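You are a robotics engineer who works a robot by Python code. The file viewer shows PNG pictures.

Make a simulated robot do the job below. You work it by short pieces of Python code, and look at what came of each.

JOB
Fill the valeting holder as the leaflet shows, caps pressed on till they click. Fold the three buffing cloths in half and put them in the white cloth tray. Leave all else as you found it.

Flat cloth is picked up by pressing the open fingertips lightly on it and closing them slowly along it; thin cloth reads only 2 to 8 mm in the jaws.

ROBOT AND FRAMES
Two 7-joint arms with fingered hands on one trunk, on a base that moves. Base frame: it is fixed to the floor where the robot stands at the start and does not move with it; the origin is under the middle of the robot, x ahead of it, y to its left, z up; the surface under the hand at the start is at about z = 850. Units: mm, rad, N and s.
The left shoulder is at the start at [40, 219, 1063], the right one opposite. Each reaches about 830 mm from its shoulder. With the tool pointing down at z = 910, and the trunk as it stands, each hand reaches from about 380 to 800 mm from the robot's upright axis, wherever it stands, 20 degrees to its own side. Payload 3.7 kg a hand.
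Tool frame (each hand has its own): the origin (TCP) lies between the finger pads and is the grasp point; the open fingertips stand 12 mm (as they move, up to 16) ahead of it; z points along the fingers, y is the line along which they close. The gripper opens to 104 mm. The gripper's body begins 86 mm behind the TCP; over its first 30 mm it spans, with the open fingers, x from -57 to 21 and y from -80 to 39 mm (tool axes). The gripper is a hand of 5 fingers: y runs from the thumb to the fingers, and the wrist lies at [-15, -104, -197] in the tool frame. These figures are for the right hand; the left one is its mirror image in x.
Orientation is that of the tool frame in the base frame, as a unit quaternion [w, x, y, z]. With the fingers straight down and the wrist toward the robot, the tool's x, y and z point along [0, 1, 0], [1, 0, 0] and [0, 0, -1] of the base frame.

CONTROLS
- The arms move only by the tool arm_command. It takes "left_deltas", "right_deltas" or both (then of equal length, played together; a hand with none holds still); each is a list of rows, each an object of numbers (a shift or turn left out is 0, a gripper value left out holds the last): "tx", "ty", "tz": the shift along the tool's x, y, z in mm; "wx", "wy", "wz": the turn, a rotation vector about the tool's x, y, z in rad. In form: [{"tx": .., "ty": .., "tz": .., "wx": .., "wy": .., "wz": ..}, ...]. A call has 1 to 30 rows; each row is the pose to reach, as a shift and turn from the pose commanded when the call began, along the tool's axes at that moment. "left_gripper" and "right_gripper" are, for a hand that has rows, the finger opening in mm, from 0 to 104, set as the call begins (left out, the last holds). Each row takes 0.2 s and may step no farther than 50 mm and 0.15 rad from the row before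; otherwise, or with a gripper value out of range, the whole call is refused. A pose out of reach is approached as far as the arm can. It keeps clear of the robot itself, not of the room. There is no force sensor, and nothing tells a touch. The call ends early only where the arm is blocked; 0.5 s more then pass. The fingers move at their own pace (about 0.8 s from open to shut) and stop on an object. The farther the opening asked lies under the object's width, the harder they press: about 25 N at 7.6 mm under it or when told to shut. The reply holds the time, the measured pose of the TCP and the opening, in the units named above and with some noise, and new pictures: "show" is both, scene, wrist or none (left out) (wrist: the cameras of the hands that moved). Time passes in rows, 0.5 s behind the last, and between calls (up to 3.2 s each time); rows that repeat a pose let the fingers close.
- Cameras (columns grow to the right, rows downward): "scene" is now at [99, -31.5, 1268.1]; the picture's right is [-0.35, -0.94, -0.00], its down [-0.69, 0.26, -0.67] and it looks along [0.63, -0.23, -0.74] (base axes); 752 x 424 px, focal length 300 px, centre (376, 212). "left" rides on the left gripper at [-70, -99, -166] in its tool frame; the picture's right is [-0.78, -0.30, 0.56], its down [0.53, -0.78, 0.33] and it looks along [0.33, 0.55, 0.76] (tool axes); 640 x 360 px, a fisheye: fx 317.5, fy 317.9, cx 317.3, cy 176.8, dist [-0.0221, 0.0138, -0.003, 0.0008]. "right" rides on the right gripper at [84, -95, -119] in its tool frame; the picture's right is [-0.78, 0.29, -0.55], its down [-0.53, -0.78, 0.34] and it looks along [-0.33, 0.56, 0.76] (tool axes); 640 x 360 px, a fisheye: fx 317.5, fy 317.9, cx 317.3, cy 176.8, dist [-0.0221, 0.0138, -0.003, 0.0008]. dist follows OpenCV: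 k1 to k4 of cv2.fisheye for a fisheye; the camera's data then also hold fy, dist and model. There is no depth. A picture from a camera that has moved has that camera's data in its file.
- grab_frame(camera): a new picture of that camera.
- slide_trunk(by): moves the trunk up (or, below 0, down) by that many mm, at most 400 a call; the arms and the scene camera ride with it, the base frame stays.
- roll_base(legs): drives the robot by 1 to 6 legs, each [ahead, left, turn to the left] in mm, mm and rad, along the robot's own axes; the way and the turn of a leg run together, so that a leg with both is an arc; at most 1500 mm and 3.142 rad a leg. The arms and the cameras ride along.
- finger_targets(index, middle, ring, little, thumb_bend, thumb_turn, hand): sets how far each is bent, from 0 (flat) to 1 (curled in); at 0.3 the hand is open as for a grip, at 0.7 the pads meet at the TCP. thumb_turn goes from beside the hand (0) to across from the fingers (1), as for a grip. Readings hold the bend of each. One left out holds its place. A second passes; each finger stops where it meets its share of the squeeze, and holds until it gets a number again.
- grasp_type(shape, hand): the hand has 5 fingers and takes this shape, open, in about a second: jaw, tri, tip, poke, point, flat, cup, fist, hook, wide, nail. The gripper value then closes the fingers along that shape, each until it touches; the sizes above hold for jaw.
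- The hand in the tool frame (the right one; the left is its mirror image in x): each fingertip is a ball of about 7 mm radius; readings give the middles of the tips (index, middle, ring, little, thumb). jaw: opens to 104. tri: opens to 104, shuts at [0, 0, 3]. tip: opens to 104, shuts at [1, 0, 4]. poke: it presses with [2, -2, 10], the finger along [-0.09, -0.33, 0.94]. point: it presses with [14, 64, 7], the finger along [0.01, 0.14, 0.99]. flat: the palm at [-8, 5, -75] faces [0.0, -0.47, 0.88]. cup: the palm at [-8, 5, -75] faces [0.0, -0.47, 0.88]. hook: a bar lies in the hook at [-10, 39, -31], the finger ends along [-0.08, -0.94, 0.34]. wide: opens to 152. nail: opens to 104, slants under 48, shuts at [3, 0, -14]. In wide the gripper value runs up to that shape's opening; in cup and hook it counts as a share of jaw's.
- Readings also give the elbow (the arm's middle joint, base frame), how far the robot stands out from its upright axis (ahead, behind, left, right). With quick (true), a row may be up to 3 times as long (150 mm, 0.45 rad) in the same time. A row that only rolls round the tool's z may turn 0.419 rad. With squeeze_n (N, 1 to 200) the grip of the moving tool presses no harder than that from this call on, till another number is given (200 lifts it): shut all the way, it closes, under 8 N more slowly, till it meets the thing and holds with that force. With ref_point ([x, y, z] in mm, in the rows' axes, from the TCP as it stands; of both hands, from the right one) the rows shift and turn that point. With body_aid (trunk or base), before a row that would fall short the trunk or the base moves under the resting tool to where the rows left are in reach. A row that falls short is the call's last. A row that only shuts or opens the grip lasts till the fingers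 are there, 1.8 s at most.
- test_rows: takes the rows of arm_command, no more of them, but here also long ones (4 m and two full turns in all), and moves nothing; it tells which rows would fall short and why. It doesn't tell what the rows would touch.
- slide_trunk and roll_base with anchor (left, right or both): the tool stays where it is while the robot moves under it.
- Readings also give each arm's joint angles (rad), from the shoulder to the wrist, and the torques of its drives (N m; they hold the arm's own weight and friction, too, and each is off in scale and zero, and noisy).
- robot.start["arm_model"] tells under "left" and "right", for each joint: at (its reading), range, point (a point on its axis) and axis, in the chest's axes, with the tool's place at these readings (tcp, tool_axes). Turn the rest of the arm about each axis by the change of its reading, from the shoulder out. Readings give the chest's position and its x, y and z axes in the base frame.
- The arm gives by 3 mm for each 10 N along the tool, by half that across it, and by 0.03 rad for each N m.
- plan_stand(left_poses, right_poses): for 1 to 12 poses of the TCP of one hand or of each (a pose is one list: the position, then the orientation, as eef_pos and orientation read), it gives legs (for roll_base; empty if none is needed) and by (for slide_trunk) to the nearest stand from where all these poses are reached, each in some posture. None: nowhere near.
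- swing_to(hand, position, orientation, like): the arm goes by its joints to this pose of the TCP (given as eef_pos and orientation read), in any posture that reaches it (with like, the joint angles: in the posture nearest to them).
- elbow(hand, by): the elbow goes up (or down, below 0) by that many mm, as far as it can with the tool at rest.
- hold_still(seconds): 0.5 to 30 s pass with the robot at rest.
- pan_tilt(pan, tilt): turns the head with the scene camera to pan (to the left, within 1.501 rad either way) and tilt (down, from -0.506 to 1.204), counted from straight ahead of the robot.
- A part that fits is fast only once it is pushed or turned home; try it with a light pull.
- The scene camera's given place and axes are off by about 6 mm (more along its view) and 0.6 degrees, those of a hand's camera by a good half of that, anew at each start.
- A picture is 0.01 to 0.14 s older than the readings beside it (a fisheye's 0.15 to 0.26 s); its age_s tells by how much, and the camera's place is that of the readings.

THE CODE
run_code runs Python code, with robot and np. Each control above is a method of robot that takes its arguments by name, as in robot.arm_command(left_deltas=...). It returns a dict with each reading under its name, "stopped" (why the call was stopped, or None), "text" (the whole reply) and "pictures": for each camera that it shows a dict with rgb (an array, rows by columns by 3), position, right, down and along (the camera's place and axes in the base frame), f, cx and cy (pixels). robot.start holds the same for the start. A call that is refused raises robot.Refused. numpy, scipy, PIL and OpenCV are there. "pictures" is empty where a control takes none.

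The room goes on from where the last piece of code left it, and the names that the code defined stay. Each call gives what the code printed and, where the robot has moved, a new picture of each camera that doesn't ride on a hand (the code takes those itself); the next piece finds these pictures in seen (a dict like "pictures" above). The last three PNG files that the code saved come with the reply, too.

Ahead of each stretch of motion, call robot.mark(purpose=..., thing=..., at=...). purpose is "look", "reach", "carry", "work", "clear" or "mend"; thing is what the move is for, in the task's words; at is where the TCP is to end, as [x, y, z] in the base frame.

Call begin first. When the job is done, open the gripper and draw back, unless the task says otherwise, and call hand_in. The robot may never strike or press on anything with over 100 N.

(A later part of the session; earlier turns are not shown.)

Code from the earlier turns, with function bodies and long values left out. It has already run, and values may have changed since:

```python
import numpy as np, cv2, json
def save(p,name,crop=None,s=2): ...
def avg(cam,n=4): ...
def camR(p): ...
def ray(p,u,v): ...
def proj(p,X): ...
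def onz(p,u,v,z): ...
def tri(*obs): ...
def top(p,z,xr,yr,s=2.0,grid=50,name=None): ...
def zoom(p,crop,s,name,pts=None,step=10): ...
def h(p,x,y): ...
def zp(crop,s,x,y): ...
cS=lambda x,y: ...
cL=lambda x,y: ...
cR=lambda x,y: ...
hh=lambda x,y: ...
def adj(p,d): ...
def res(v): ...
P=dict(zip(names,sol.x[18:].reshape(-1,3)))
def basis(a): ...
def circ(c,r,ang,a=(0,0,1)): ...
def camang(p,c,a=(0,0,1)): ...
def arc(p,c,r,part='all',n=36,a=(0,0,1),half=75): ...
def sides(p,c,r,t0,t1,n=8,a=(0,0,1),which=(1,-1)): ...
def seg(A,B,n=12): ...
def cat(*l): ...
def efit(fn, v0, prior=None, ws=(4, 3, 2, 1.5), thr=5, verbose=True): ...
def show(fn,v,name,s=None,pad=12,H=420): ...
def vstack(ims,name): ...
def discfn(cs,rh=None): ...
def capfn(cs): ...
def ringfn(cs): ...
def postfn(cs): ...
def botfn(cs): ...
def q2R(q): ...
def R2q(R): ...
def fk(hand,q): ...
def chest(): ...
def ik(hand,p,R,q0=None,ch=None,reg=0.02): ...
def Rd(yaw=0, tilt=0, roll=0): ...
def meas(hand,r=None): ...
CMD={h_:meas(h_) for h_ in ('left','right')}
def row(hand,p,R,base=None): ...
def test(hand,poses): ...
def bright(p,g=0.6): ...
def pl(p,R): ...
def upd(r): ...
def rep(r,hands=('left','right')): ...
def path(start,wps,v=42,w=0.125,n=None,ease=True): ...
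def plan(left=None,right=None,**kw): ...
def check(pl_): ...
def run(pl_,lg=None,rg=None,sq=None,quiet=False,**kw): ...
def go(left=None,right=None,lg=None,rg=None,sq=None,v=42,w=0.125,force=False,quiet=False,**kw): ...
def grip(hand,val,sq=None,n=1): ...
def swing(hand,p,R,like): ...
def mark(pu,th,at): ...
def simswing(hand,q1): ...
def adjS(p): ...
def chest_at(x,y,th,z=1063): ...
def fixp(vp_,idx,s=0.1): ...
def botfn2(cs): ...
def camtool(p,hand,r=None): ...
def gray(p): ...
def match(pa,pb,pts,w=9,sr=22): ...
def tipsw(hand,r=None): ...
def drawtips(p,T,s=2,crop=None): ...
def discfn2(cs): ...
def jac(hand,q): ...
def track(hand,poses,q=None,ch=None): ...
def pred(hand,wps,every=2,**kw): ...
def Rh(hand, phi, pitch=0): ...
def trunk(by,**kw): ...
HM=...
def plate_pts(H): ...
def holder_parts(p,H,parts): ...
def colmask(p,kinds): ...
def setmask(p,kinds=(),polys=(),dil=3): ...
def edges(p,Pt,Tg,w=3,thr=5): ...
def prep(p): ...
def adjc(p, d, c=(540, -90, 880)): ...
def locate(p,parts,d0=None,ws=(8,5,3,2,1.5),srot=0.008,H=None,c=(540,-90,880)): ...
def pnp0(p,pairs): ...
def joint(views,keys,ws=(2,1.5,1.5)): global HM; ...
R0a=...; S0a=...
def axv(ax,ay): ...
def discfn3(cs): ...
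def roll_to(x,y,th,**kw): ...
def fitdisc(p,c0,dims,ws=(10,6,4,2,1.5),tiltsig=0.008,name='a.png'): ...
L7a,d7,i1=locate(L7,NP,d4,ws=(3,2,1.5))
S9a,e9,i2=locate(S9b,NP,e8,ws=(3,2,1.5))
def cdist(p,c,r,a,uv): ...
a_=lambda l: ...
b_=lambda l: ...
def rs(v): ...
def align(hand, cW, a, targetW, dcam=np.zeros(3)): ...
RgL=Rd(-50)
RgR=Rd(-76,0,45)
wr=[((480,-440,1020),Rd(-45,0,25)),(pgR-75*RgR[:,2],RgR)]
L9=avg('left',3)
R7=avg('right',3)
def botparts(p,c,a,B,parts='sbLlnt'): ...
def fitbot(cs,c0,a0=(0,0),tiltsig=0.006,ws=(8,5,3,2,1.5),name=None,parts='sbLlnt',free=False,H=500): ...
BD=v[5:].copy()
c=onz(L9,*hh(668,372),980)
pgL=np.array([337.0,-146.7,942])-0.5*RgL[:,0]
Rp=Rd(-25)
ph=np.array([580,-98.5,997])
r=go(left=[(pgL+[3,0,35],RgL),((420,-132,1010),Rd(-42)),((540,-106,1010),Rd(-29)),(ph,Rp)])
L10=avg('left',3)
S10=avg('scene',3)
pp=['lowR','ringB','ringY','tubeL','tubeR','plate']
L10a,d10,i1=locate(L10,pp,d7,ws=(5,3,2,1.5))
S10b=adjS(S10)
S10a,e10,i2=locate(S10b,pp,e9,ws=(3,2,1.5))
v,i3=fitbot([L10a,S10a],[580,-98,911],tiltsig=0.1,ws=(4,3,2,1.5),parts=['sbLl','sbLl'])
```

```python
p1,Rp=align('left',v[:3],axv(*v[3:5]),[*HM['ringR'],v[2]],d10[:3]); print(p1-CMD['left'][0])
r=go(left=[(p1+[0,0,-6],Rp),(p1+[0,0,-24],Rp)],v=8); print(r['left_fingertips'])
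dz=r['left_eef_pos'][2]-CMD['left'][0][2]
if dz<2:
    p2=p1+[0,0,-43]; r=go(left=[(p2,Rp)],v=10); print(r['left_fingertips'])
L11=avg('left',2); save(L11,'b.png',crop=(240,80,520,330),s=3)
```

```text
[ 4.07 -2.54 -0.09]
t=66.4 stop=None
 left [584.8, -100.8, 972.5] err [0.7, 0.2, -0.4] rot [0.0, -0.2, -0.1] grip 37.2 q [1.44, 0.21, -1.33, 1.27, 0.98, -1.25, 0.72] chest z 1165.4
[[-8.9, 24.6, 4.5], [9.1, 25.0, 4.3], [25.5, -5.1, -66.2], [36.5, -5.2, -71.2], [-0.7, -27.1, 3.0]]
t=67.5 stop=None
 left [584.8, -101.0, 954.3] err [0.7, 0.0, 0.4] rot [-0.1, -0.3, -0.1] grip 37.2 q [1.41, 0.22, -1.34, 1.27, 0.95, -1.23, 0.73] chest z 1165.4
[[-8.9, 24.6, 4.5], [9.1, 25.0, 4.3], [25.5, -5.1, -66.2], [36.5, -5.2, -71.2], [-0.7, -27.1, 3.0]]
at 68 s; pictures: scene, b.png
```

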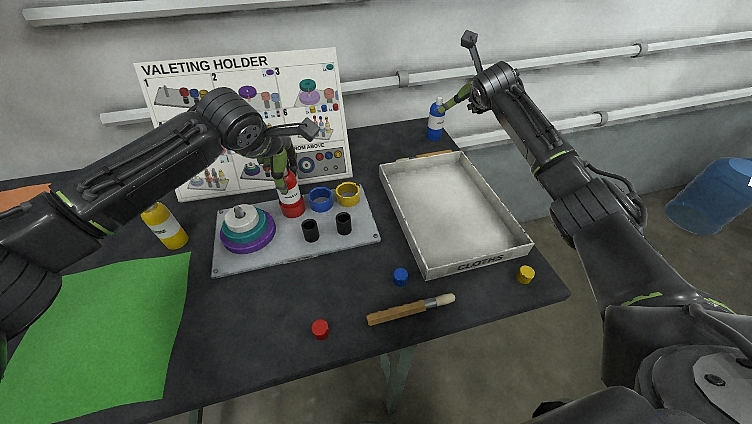

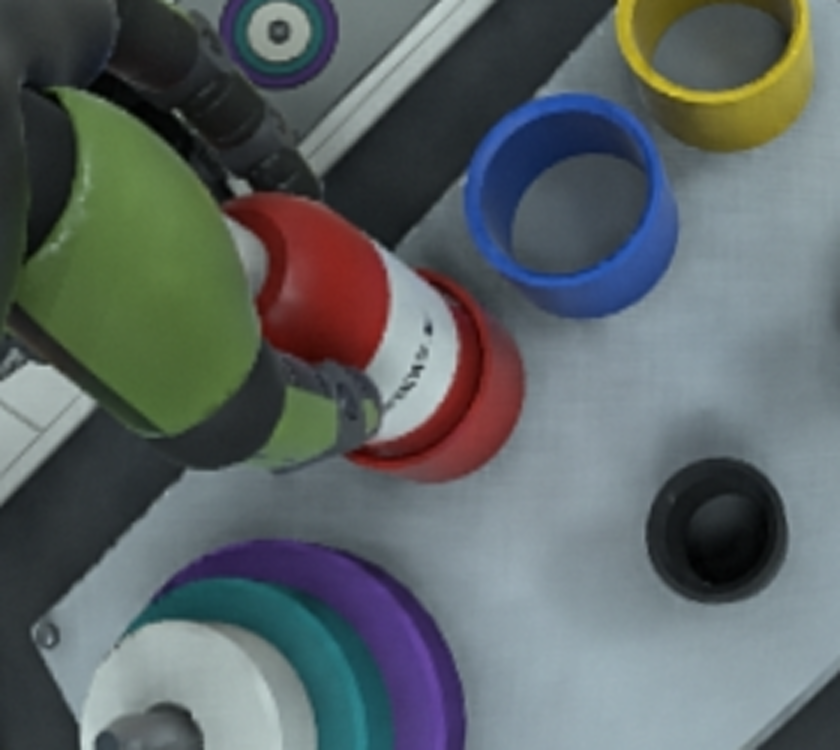

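```python
mark('clear','red bottle',p2+[0,0,60])
r=grip('left',72)
RgL=Rd(-12); pgL=np.array([605.5,148.5,942])
pgR=np.array([711.0,-546.5,853+76])-3.7*RgR[:,2]
mark('reach','blue bottle',pgR)
r=go(left=[(p2+[0,0,58],Rp),((590,20,1025),Rd(-18)),(pgL+[0,-8,68],RgL),(pgL+[0,0,46],RgL)],right=[(pgR-35*RgR[:,2],RgR),(pgR,RgR)],rg=80)
R8=avg('right',2); setmask(R8,('thumb',)); v,i1=fitbot(R8,[711,-546.5,853],parts='sbLlnt'); 
L12=avg('left',3); setmask(L12,('thumb',)); v2,i2=fitbot(L12,[605.5,148.5,861]); vstack([np.hstack([i1,i2])],'a.png'); vstack([drawtips(R8,tipsw('right'))],'b.png')
```

```text
t=69.3 stop=None
 left [584.8, -100.1, 954.2] err [0.7, 0.9, 0.3] rot [0.0, -0.2, -0.2] grip 72.5 q [1.41, 0.22, -1.34, 1.27, 0.95, -1.23, 0.73] chest z 1165.4
t=72.6 stop=None
 left [605.8, 148.6, 988.0] err [0.3, 0.1, 0.0] rot [0.1, -0.1, 0.1] grip 72.5 q [1.41, 0.8, -1.24, 1.55, 1.07, -1.25, 0.64]
 right [708.9, -546.4, 931.6] err [0.4, 0.7, -0.0] rot [-0.1, 0.1, 0.3] grip 79.9 q [1.18, 0.47, -0.62, 0.54, 0.31, -0.72, 1.56] chest z 1160.2
  n 60 / 90 inl 55 med px 0.22
[ 710.93 -547.1   854.62   -0.01    0.  ] tilt [-0.6  0.1]
  n 83 / 90 inl 81 med px 0.19
[606.21 147.94 862.37  -0.     0.  ] tilt [-0.2  0.1]
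at 73 s; pictures: scene, a.png, b.png
```

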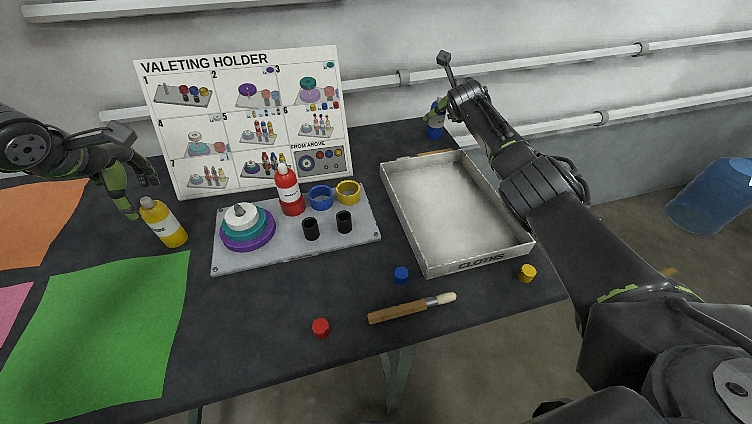

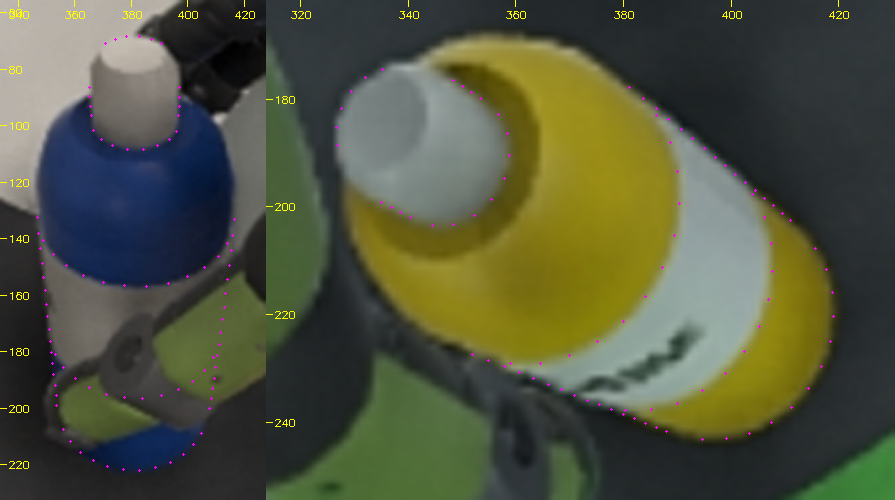

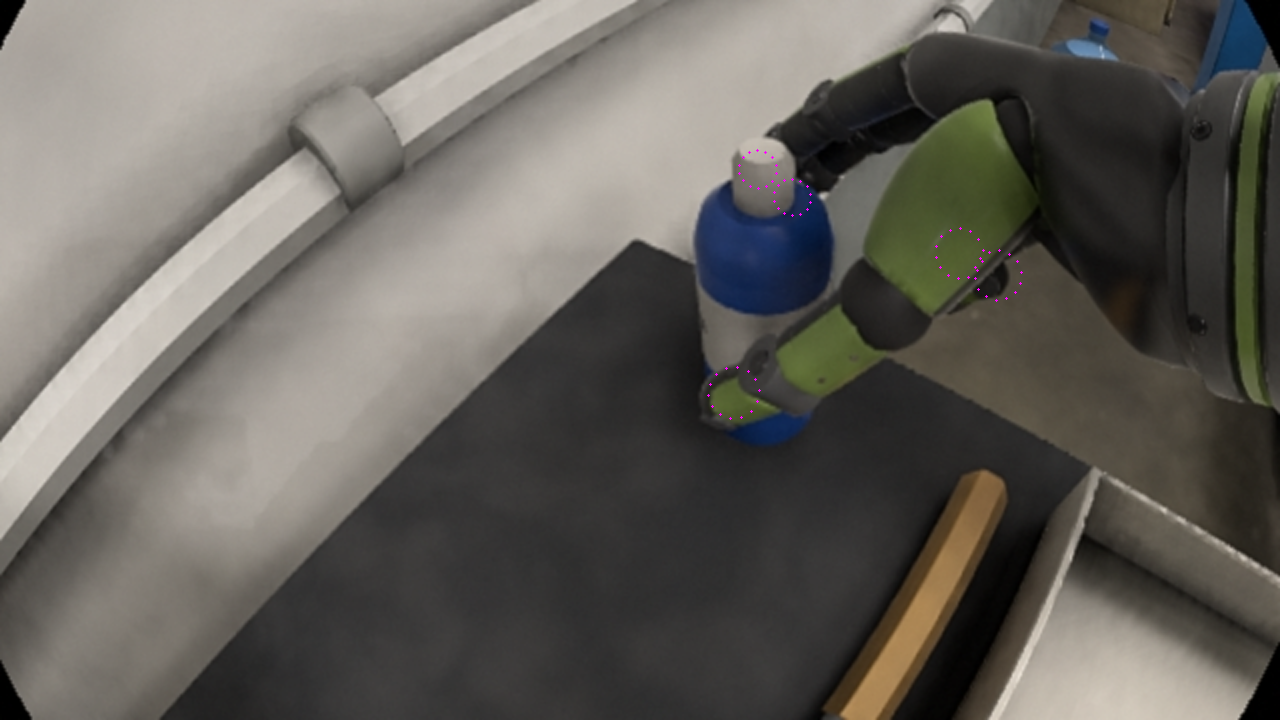

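```python
pgL=np.array([606.2,148,943.5])-0.5*RgL[:,0]
pl_=plan(left=[(pgL,RgL)],v=16); pl_['right']=[CMD['right']]*len(pl_['left'])
r=run(pl_,rg=34,sq=18)
r=run({'left':[CMD['left']],'right':[CMD['right']]},lg=34); print(r['right_fingertips'],r['left_fingertips'])
assert r['right_grip_width']>36 and r['left_grip_width']>36
Rp=Rd(-22,0,45); ph=np.array([569,-157,988])-3.7*Rp[:,2]*[1,1,0]
wr=[(pgR+[-6,2,35],RgR),((630,-440,1000),Rd(-62,0,45)),((568,-290,1002),Rd(-40,0,45)),(ph,Rp)]
o=pred('right',wr+[(ph-[0,0,45],Rp)],every=3); print(check(plan(right=wr)))
```

```text
t=73.8 stop=None
 left [606.9, 148.0, 944.1] err [0.8, 0.5, 0.6] rot [0.1, -0.1, 0.1] grip 72.5 q [1.34, 0.8, -1.28, 1.55, 1.01, -1.16, 0.67]
 right [709.0, -546.5, 931.9] err [0.5, 0.6, 0.3] rot [-0.1, 0.1, 0.3] grip 38.6 q [1.18, 0.47, -0.62, 0.54, 0.31, -0.71, 1.56] chest z 1162.3
t=75.3 stop=None
 left [606.7, 147.0, 943.7] err [0.6, -0.5, 0.2] rot [0.1, -0.1, 0.1] grip 35.8 q [1.33, 0.8, -1.28, 1.55, 1.01, -1.16, 0.67]
 right [709.4, -546.4, 932.5] err [0.9, 0.7, 0.9] rot [-0.1, 0.1, 0.3] grip 36.1 q [1.18, 0.47, -0.62, 0.54, 0.31, -0.71, 1.56] chest z 1162.3
[[9.2, 23.6, 3.8], [-7.8, 24.8, 4.7], [-25.6, -4.4, -65.7], [-36.9, -5.8, -71.5], [-0.7, -28.6, 2.4]] [[-9.2, 23.5, 4.1], [7.9, 26.7, 4.0], [24.1, -7.0, -61.4], [36.9, -7.4, -67.4], [-0.5, -24.8, 3.2]]
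Traceback (most recent call last):
  File "code47", line 6, in <module>
    assert r['right_grip_width']>36 and r['left_grip_width']>36
           ^^^^^^^^^^^^^^^^^^^^^^^^^^^^^^^^^^^^^^^^^^^^^^^^^^^^
AssertionError
at 75 s; pictures: scene
```

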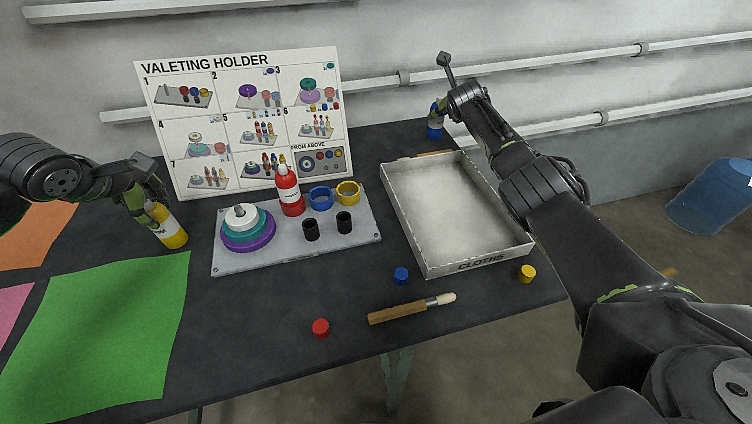

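```python
Rp=Rd(-22,0,45); ph=np.array([569,-157,988])-3.7*Rp[:,2]*[1,1,0]
wr=[(pgR+[-6,2,35],RgR),((630,-440,1000),Rd(-62,0,45)),((568,-290,1002),Rd(-40,0,45)),(ph,Rp)]
o=pred('right',wr+[(ph-[0,0,45],Rp)],every=3); print(check(plan(right=wr)))
R9=avg('right',2); L13=avg('left',2); vstack([np.hstack([drawtips(R9,tipsw('right'),2.5,(280,40,520,260)),drawtips(L13,tipsw('left'),2.5,(240,80,480,300))])],'a.png')
```

```text
[ 705. -546.  957.] q [ 1.18  0.5  -0.61  0.62  0.32 -0.79  1.56] elbow [ 250. -409. 1070.] wrist [ 534. -481. 1085.] e 0.0
   [ 650. -474.  997.] q [ 0.96  0.7  -0.56  1.28  0.45 -1.07  1.58] elbow [ 192. -457. 1035.] wrist [ 470. -441. 1126.] e 0.0
   [ 593. -373. 1001.] q [ 0.82  0.79 -0.55  1.68  0.57 -1.16  1.58] elbow [ 155. -475. 1018.] wrist [ 410. -384. 1130.] e 0.0
   [ 568. -265. 1002.] q [ 0.82  0.73 -0.61  1.82  0.64 -1.17  1.52] elbow [ 166. -460. 1008.] wrist [ 394. -322. 1130.] e 0.0
   [ 568. -159.  988.] q [ 0.87  0.57 -0.73  1.76  0.71 -1.1   1.37] elbow [ 201. -421.  998.] wrist [ 415. -259. 1117.] e 0.0
   [ 568. -159.  943.] q [ 0.79  0.57 -0.75  1.73  0.66 -1.    1.36] elbow [ 186. -419.  980.] wrist [ 415. -259. 1072.] e 0.0
every row is in reach
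right fingertips at the last pose, as now bent (base frame): [[594.0, -159.0, 992.0], [590.0, -170.0, 980.0], [540.0, -216.0, 1017.0], [534.0, -227.0, 1012.0], [543.0, -146.0, 986.0]]
at 75 s; pictures: scene, a.png
```

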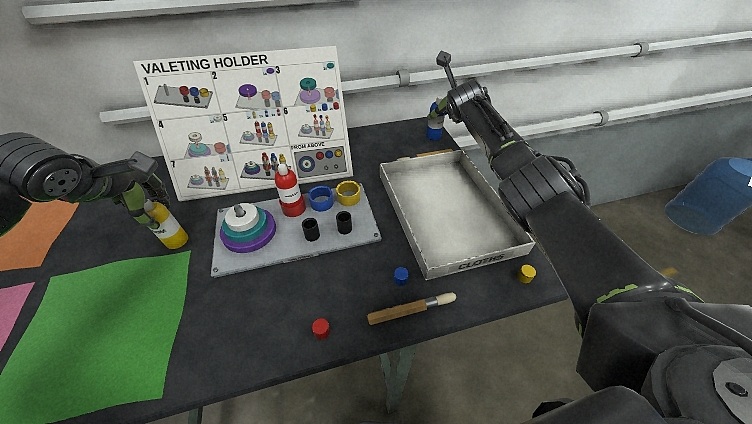

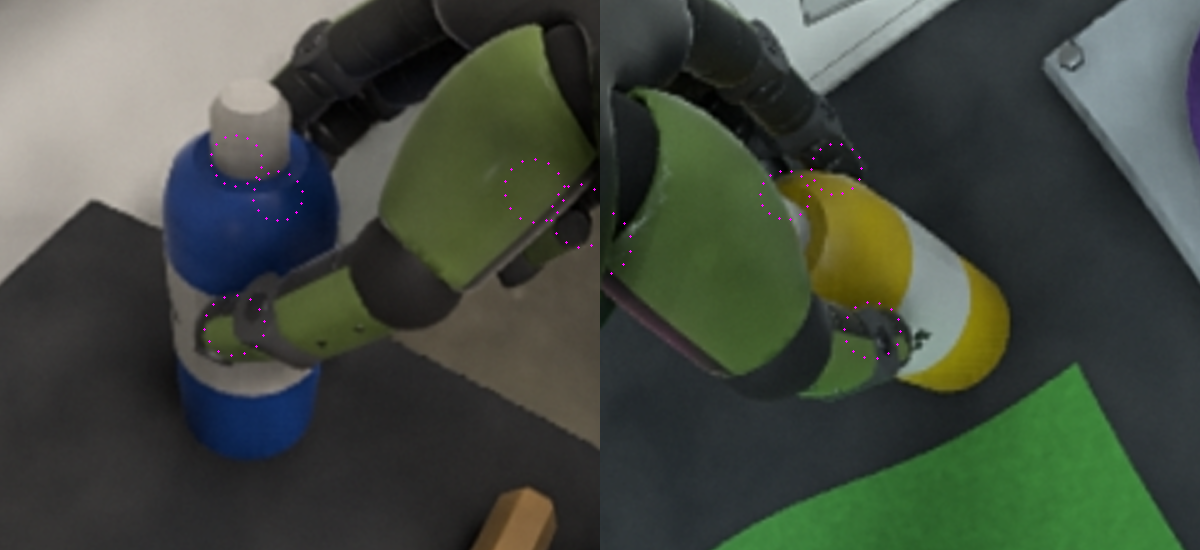

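```python
mark('carry','blue bottle',ph-[0,0,45])
r=go(right=wr); print(r['right_fingertips'])
R10=avg('right',3); S11=avg('scene',3); vstack([drawtips(R10,tipsw('right'))],'b.png'); zoom(S11,(200,110,400,280),5,'a.png')
```

```text
t=79.1 stop=None
 right [568.6, -158.3, 987.6] err [0.6, 1.1, -0.4] rot [-0.0, 0.1, -0.1] grip 36.7 q [0.88, 0.57, -0.74, 1.76, 0.7, -1.1, 1.39] chest z 1163.9
[[9.0, 23.5, 3.5], [-9.3, 24.9, 4.8], [-25.2, -4.0, -64.8], [-36.9, -5.8, -71.5], [-0.7, -28.6, 2.4]]
at 79 s; pictures: scene, b.png, a.png
```

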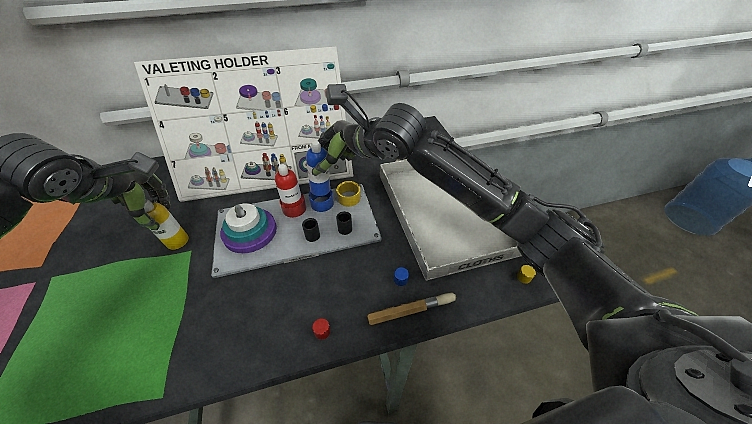

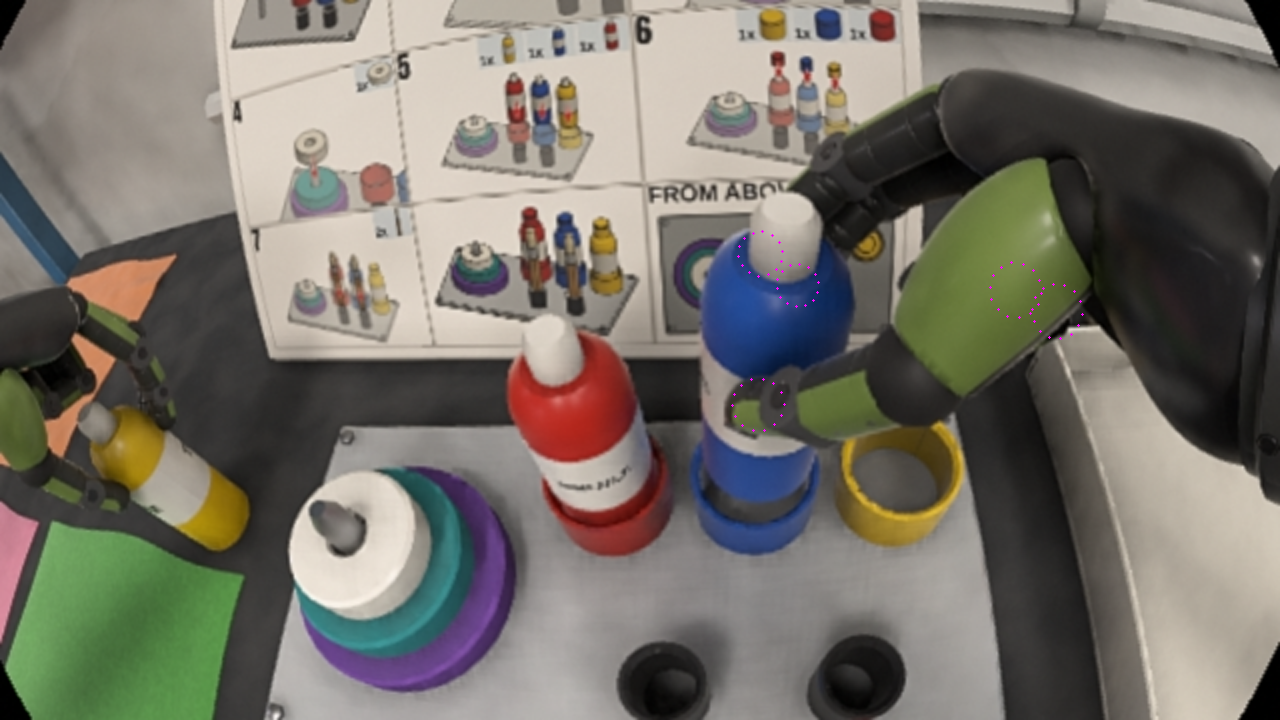

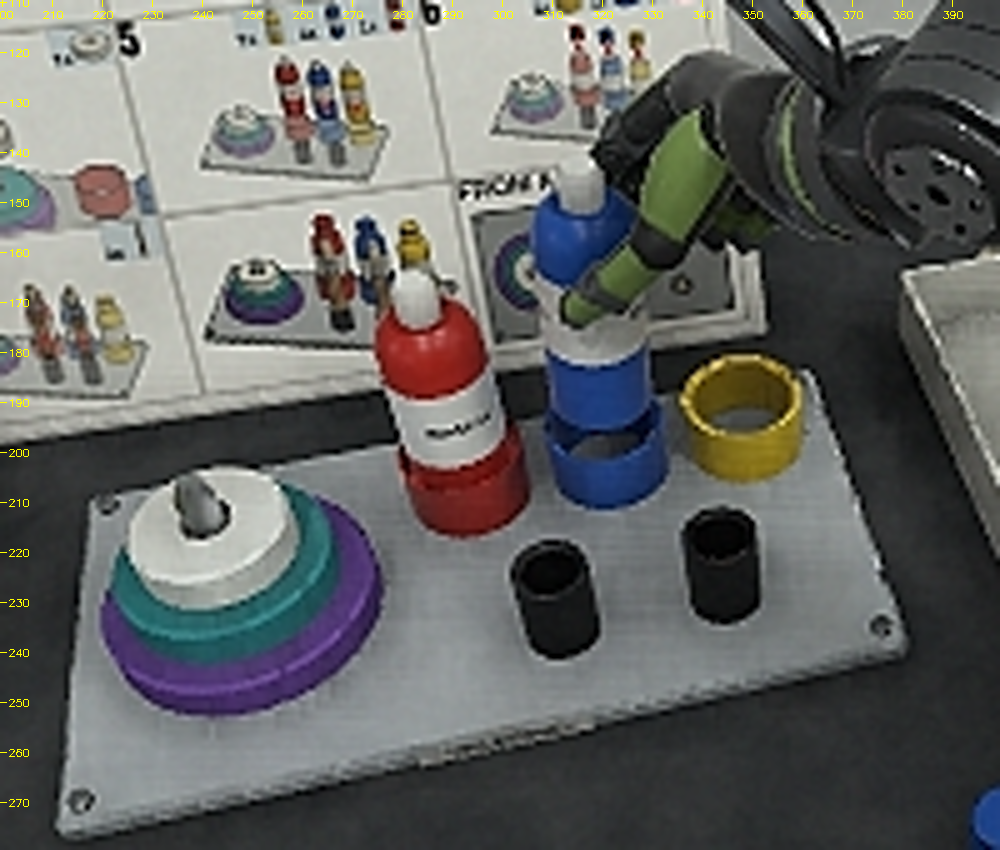

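```python
pp=['lowR','lowB','ringY','tubeL','tubeR','plate']
setmask(R10,('thumb','teal','purple'),[np.array([(700,200),(1280,0),(1280,480),(1040,340),(950,420),(815,450),(800,490),(705,490)])/2,np.array([(510,330),(620,330),(655,480),(560,510)])/2],dil=2)
d0=pnp0(R10,[(P['scrBL'],hh(347,436)),(np.r_[HM['ringY'],898],hh(902,462)),(np.r_[HM['tubeL'],905.7],hh(662,682)),(np.r_[HM['tubeR'],905.7],hh(863,675))])
R10a,dr10,i1=locate(R10,pp,d0,ws=(4,3,2,1.5))
S11b=adjS(S11); setmask(S11b,('thumb','teal','purple'),[[(276,170),(297,170),(301,200),(280,202)],[(308,160),(329,160),(330,194),(310,194)]],dil=1); S11a,e11,i2=locate(S11b,pp,e10,ws=(3,2,1.5))
setmask(R10a,('thumb',),[np.array([(725,385),(800,365),(900,330),(950,400),(810,445),(730,435)])/2],dil=2); setmask(S11a,('thumb',),[[(311,168),(330,150),(336,160),(314,175)]],dil=1)
v,i3=fitbot([R10a,S11a],[569,-160,914],tiltsig=0.1,ws=(4,3,2,1.5),parts=['sbLlnt','sbLln']); print(HM['ringB'])
t,R=meas('right'); print('bottom in told frame',v[:3]-dr10[:3],'rel',v[:3]-dr10[:3]-t)
vstack([np.hstack([i1,i2]),i3],'a.png')
```

```text
n 143 / 218 inl 126 med px 0.29
  cam corr [-0.8 -9.   3.1] [-0.49  0.27 -0.88]
  n 203 / 218 inl 192 med px 0.17
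  cam corr [-1.3  0.2  1.4] [0.28 0.06 0.01]
  n 113 / 174 inl 92 med px 0.28
[ 568.25 -161.88  912.29   -0.     -0.05] tilt [-0.2 -2.6]
[ 568.97 -160.2 ]
bottom in told frame [ 569.01 -152.84  909.18] rel [  0.41   5.46 -78.42]
at 79 s; pictures: a.png
```

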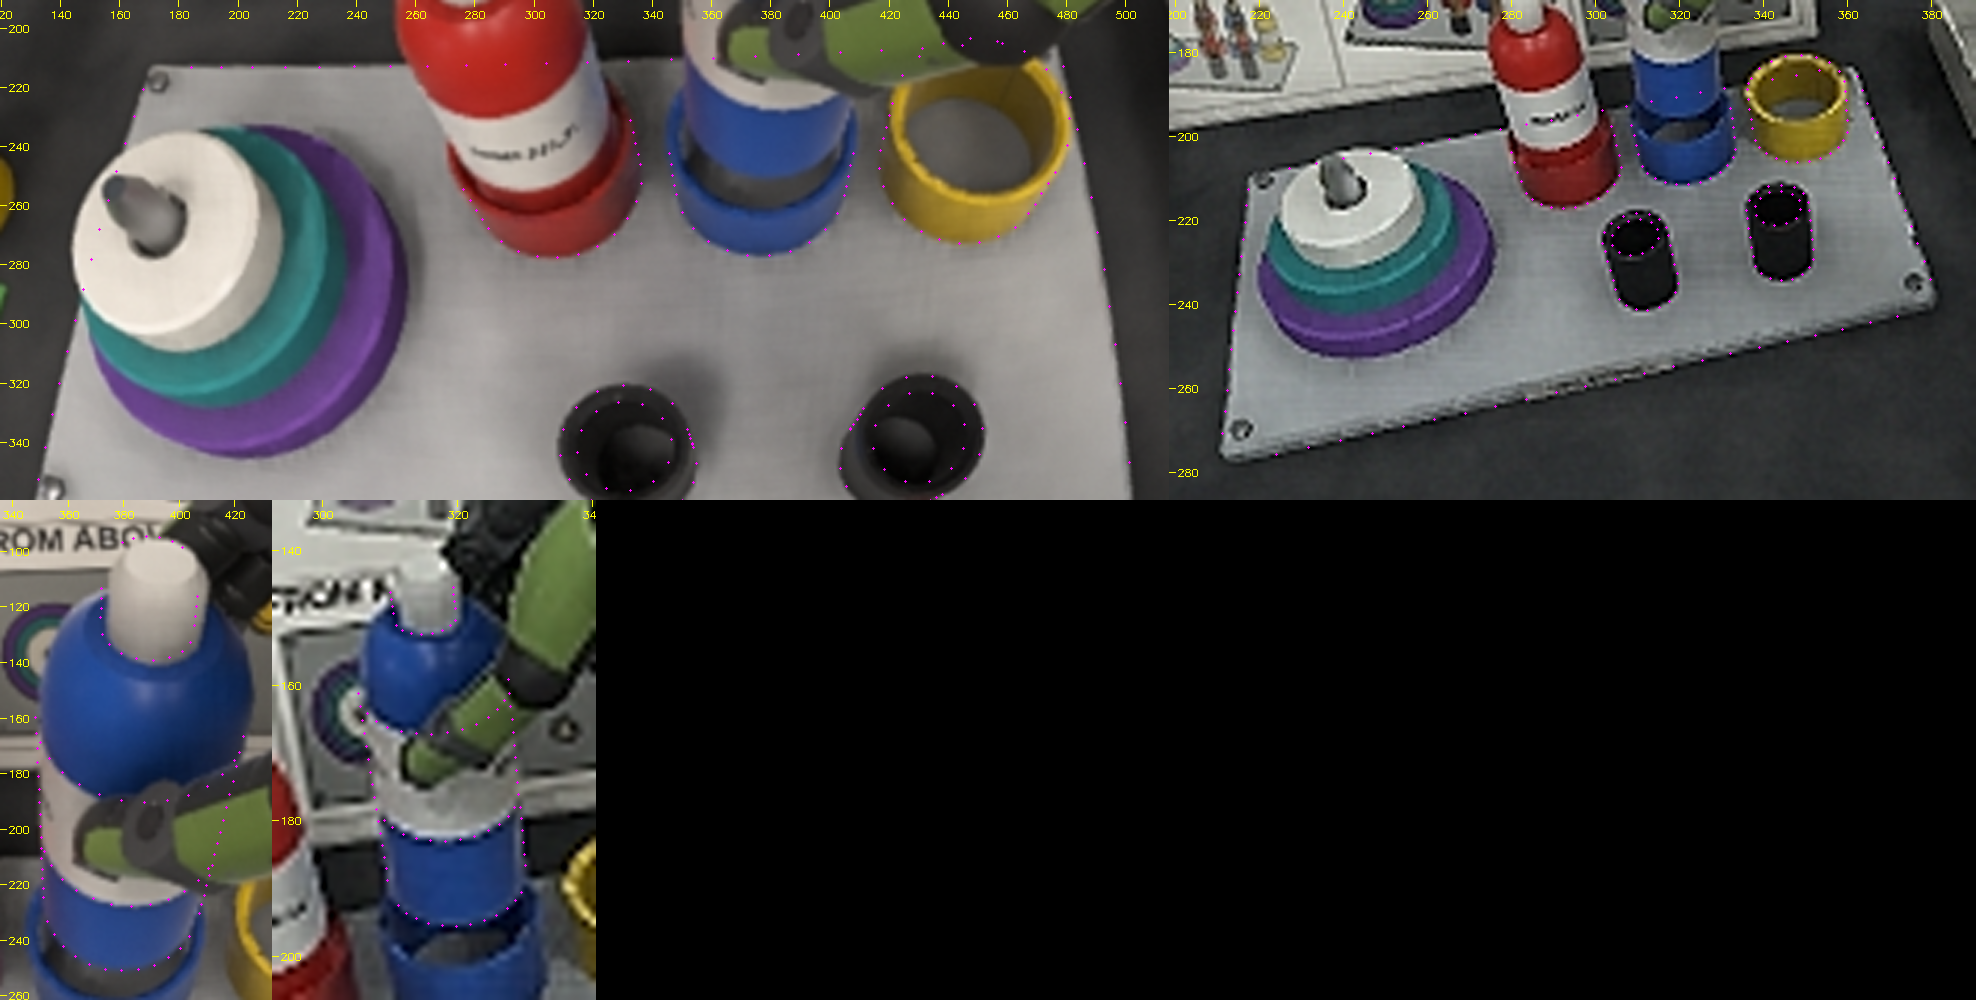

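```python
v,i3=fitbot([R10a,S11a],v[:3],a0=(0,-0.065),tiltsig=0.1,ws=(3,3,2,1.5),parts=['sbLlnt','sbLln'],name='a.png')
assert np.hypot(v[0]-568.3,v[1]+161.6)<1.5
p1,Rp=align('right',v[:3],axv(*v[3:5]),[*HM['ringB'],v[2]],dr10[:3]); print(p1-CMD['right'][0])
r=go(right=[(p1+[0,0,-6],Rp),(p1+[0,0,-25],Rp)],v=8); print(r['right_fingertips'])
dz=r['right_eef_pos'][2]-CMD['right'][0][2]
if dz<2:
    p2=p1+[0,0,-(v[2]-868.5)]; r=go(right=[(p2,Rp)],v=10); print(r['right_fingertips'])
R11=avg('right',2); save(R11,'b.png',crop=(240,60,520,330),s=3)
```

```text
n 133 / 174 inl 122 med px 0.25
[ 568.17 -161.63  913.57   -0.03   -0.06] tilt [-1.5 -3.2]
[2.89 5.77 0.26]
t=80.5 stop=None
 right [571.1, -152.7, 963.5] err [0.2, 1.0, 0.2] rot [0.2, 0.1, -0.2] grip 36.6 q [0.88, 0.54, -0.78, 1.73, 0.66, -1.11, 1.38] chest z 1163.9
[[9.0, 23.5, 3.5], [-9.3, 24.9, 4.8], [-25.2, -4.0, -64.8], [-36.9, -5.8, -71.5], [-0.8, -28.3, 3.9]]
t=81.8 stop=None
 right [571.1, -153.2, 944.8] err [0.2, 0.5, 1.6] rot [0.4, 0.1, -0.2] grip 36.9 q [0.84, 0.54, -0.78, 1.71, 0.64, -1.07, 1.37] chest z 1163.9
[[9.0, 23.5, 3.5], [-9.3, 24.9, 4.8], [-25.2, -4.0, -64.8], [-36.9, -5.8, -71.5], [0.6, -27.7, 2.8]]
at 82 s; pictures: scene, a.png, b.png
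```

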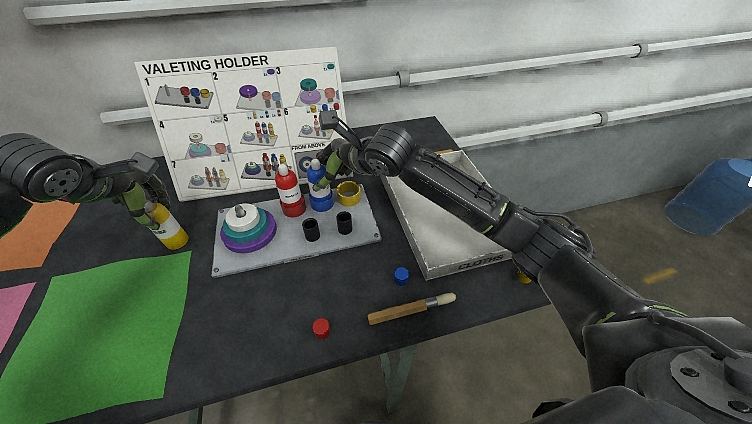

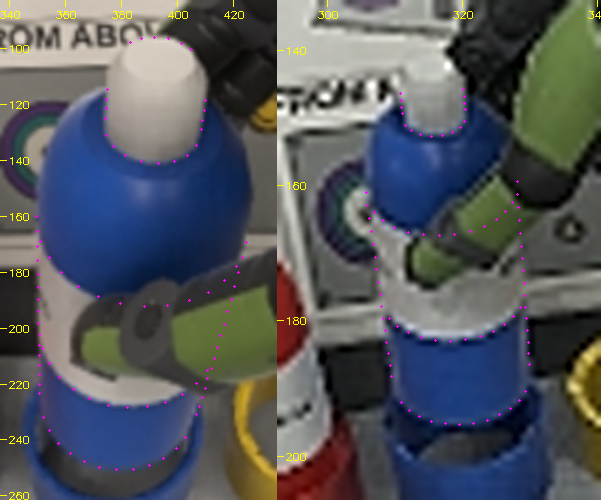

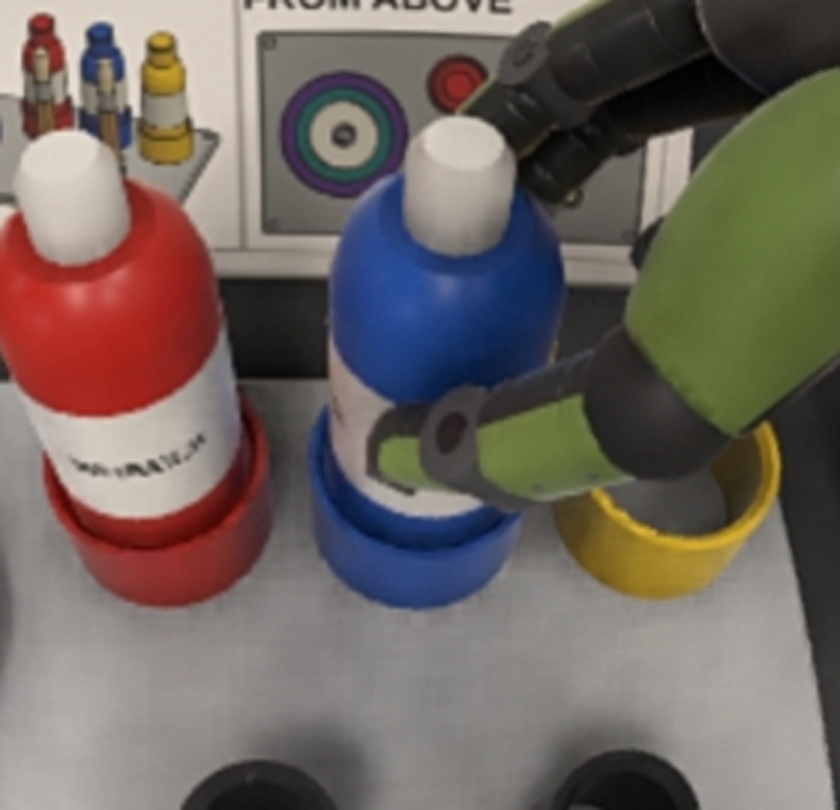

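```python
mark('clear','blue bottle',p2-70*Rp[:,2])
r=grip('right',72)
RcR=Rd(68); pcR=np.array([224,-450,866])
wr=[(p2-65*Rp[:,2],Rp),((440,-370,1010),Rd(15,0,25)),((280,-450,960),Rd(55,0,5)),(pcR+[0,0,42],RcR)]
RpL=Rd(-28); phL=np.array([559.5,-225.5,999])
wl=[(pgL+[-3,0,40],RgL),((520,90,1018),Rd(-18)),((488,-40,1020),Rd(-28)),((492,-180,1018),Rd(-34)),(phL,RpL)]
o=pred('right',wr+[(pcR,RcR)],every=3); print(); o=pred('left',wl+[(phL-[0,0,45],RpL)],every=3); print(check(plan(left=wl,right=wr)))
```

```text
t=83.3 stop=None
 right [570.9, -152.8, 943.2] err [-0.0, 0.9, 0.0] rot [0.2, -0.0, 0.1] grip 74.7 q [0.84, 0.54, -0.78, 1.71, 0.64, -1.07, 1.36] chest z 1163.9
   [ 566. -168.  966.] q [ 0.86  0.58 -0.76  1.75  0.7  -1.1   1.35] elbow [ 196. -424.  999.] wrist [ 416. -261. 1105.] e 0.0
   [ 522. -258. 1003.] q [ 0.9   0.86 -0.67  1.77  1.16 -1.09  0.91] elbow [ 152. -489. 1044.] wrist [ 396. -366. 1152.] e 0.0
   [ 458. -353. 1010.] q [ 0.88  1.09 -0.58  1.66  1.62 -1.22  0.25] elbow [ 100. -527. 1078.] wrist [ 371. -474. 1177.] e 0.0
   [ 388. -409. 1003.] q [ 0.74  1.28 -0.49  1.67  1.87 -1.3  -0.26] elbow [  47. -547. 1104.] wrist [ 329. -528. 1183.] e 0.0
   [ 311. -446.  975.] q [ 0.42  1.63 -0.46  1.77  2.21 -1.15 -0.86] elbow [ -22. -555. 1181.] wrist [ 271. -556. 1166.] e 0.0
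   [ 225. -450.  914.] q [ 0.45  1.9  -0.91  1.95  2.47 -0.93 -1.56] elbow [ -60. -540. 1249.] wrist [ 199. -553. 1111.] e 0.0
   [ 224. -450.  866.] q [ 0.42  1.81 -0.97  1.91  2.42 -0.85 -1.63] elbow [ -47. -548. 1224.] wrist [ 199. -553. 1063.] e 0.0

   [605. 148. 971.] q [ 1.38  0.79 -1.27  1.55  1.04 -1.21  0.66] elbow [ 296.  385. 1124.] wrist [ 506.  184. 1168.] e 0.0
   [ 521.   92. 1018.] q [ 1.45  0.81 -1.24  1.88  1.09 -1.39  0.83] elbow [ 295.  390. 1141.] wrist [ 427.  139. 1215.] e 0.0
   [ 489.  -22. 1020.] q [ 1.48  0.54 -1.28  1.86  1.05 -1.43  0.91] elbow [ 337.  315. 1143.] wrist [ 402.   39. 1217.] e 0.0
   [ 490. -148. 1019.] q [ 1.51  0.18 -1.33  1.56  1.01 -1.39  0.89] elbow [ 360.  203. 1150.] wrist [ 410.  -79. 1216.] e 0.0
   [ 559. -225. 1000.] q [ 1.53 -0.16 -1.35  0.93  0.99 -1.23  0.72] elbow [ 344.   97. 1155.] wrist [ 474. -163. 1197.] e 0.0
   [ 560. -226.  954.] q [ 1.46 -0.15 -1.4   0.94  0.94 -1.16  0.76] elbow [ 343.   98. 1131.] wrist [ 474. -163. 1151.] e 0.0
every row is in reach
left fingertips at the last pose, as now bent (base frame): [[576.0, -244.0, 995.0], [587.0, -229.0, 995.0], [567.0, -201.0, 1064.0], [572.0, -190.0, 1069.0], [536.0, -213.0, 996.0]]
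right fingertips at the last pose, as now bent (base frame): [[232.0, -406.0, 904.0], [249.0, -413.0, 904.0], [245.0, -465.0, 965.0], [256.0, -471.0, 971.0], [208.0, -491.0, 905.0]]
at 83 s; pictures: scene
```

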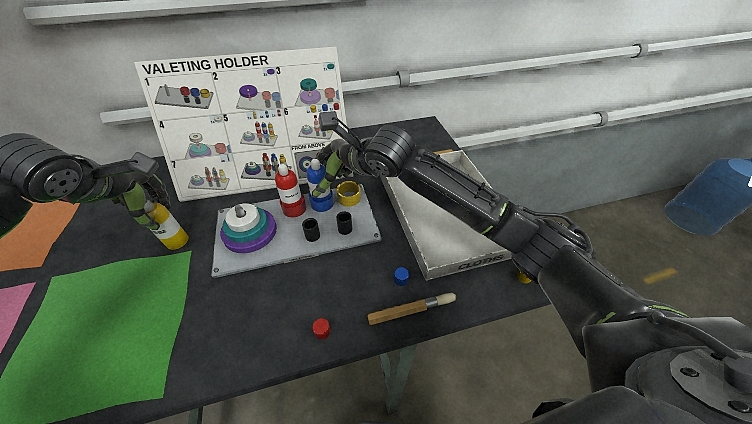

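```python
mark('carry','yellow bottle',phL-[0,0,45])
r=go(left=wl,right=wr); print(r['left_fingertips'])
L14=avg('left',3); S12=avg('scene',3); R12=avg('right',3); vstack([drawtips(L14,tipsw('left'))],'b.png'); zoom(S12,(200,110,400,280),5,'a.png'); vstack([drawtips(R12,tipsw('right'))],'c.png')
```

```text
t=87.9 stop=None
 left [560.1, -225.0, 999.5] err [0.6, 0.5, 0.5] rot [-0.3, -0.0, 0.1] grip 35.2 q [1.59, -0.12, -1.47, 0.96, 1.1, -1.17, 0.77]
 right [224.9, -450.0, 907.8] err [0.9, 0.0, -0.2] rot [0.2, -0.0, 0.1] grip 74.2 q [0.49, 1.87, -0.93, 1.96, 2.43, -0.93, -1.55] chest z 1164.2
[[-9.2, 23.5, 4.1], [8.1, 25.0, 4.8], [25.1, -5.3, -63.9], [36.6, -5.9, -68.9], [0.1, -27.0, 3.1]]
at 88 s; pictures: scene, b.png, a.png, c.png
```

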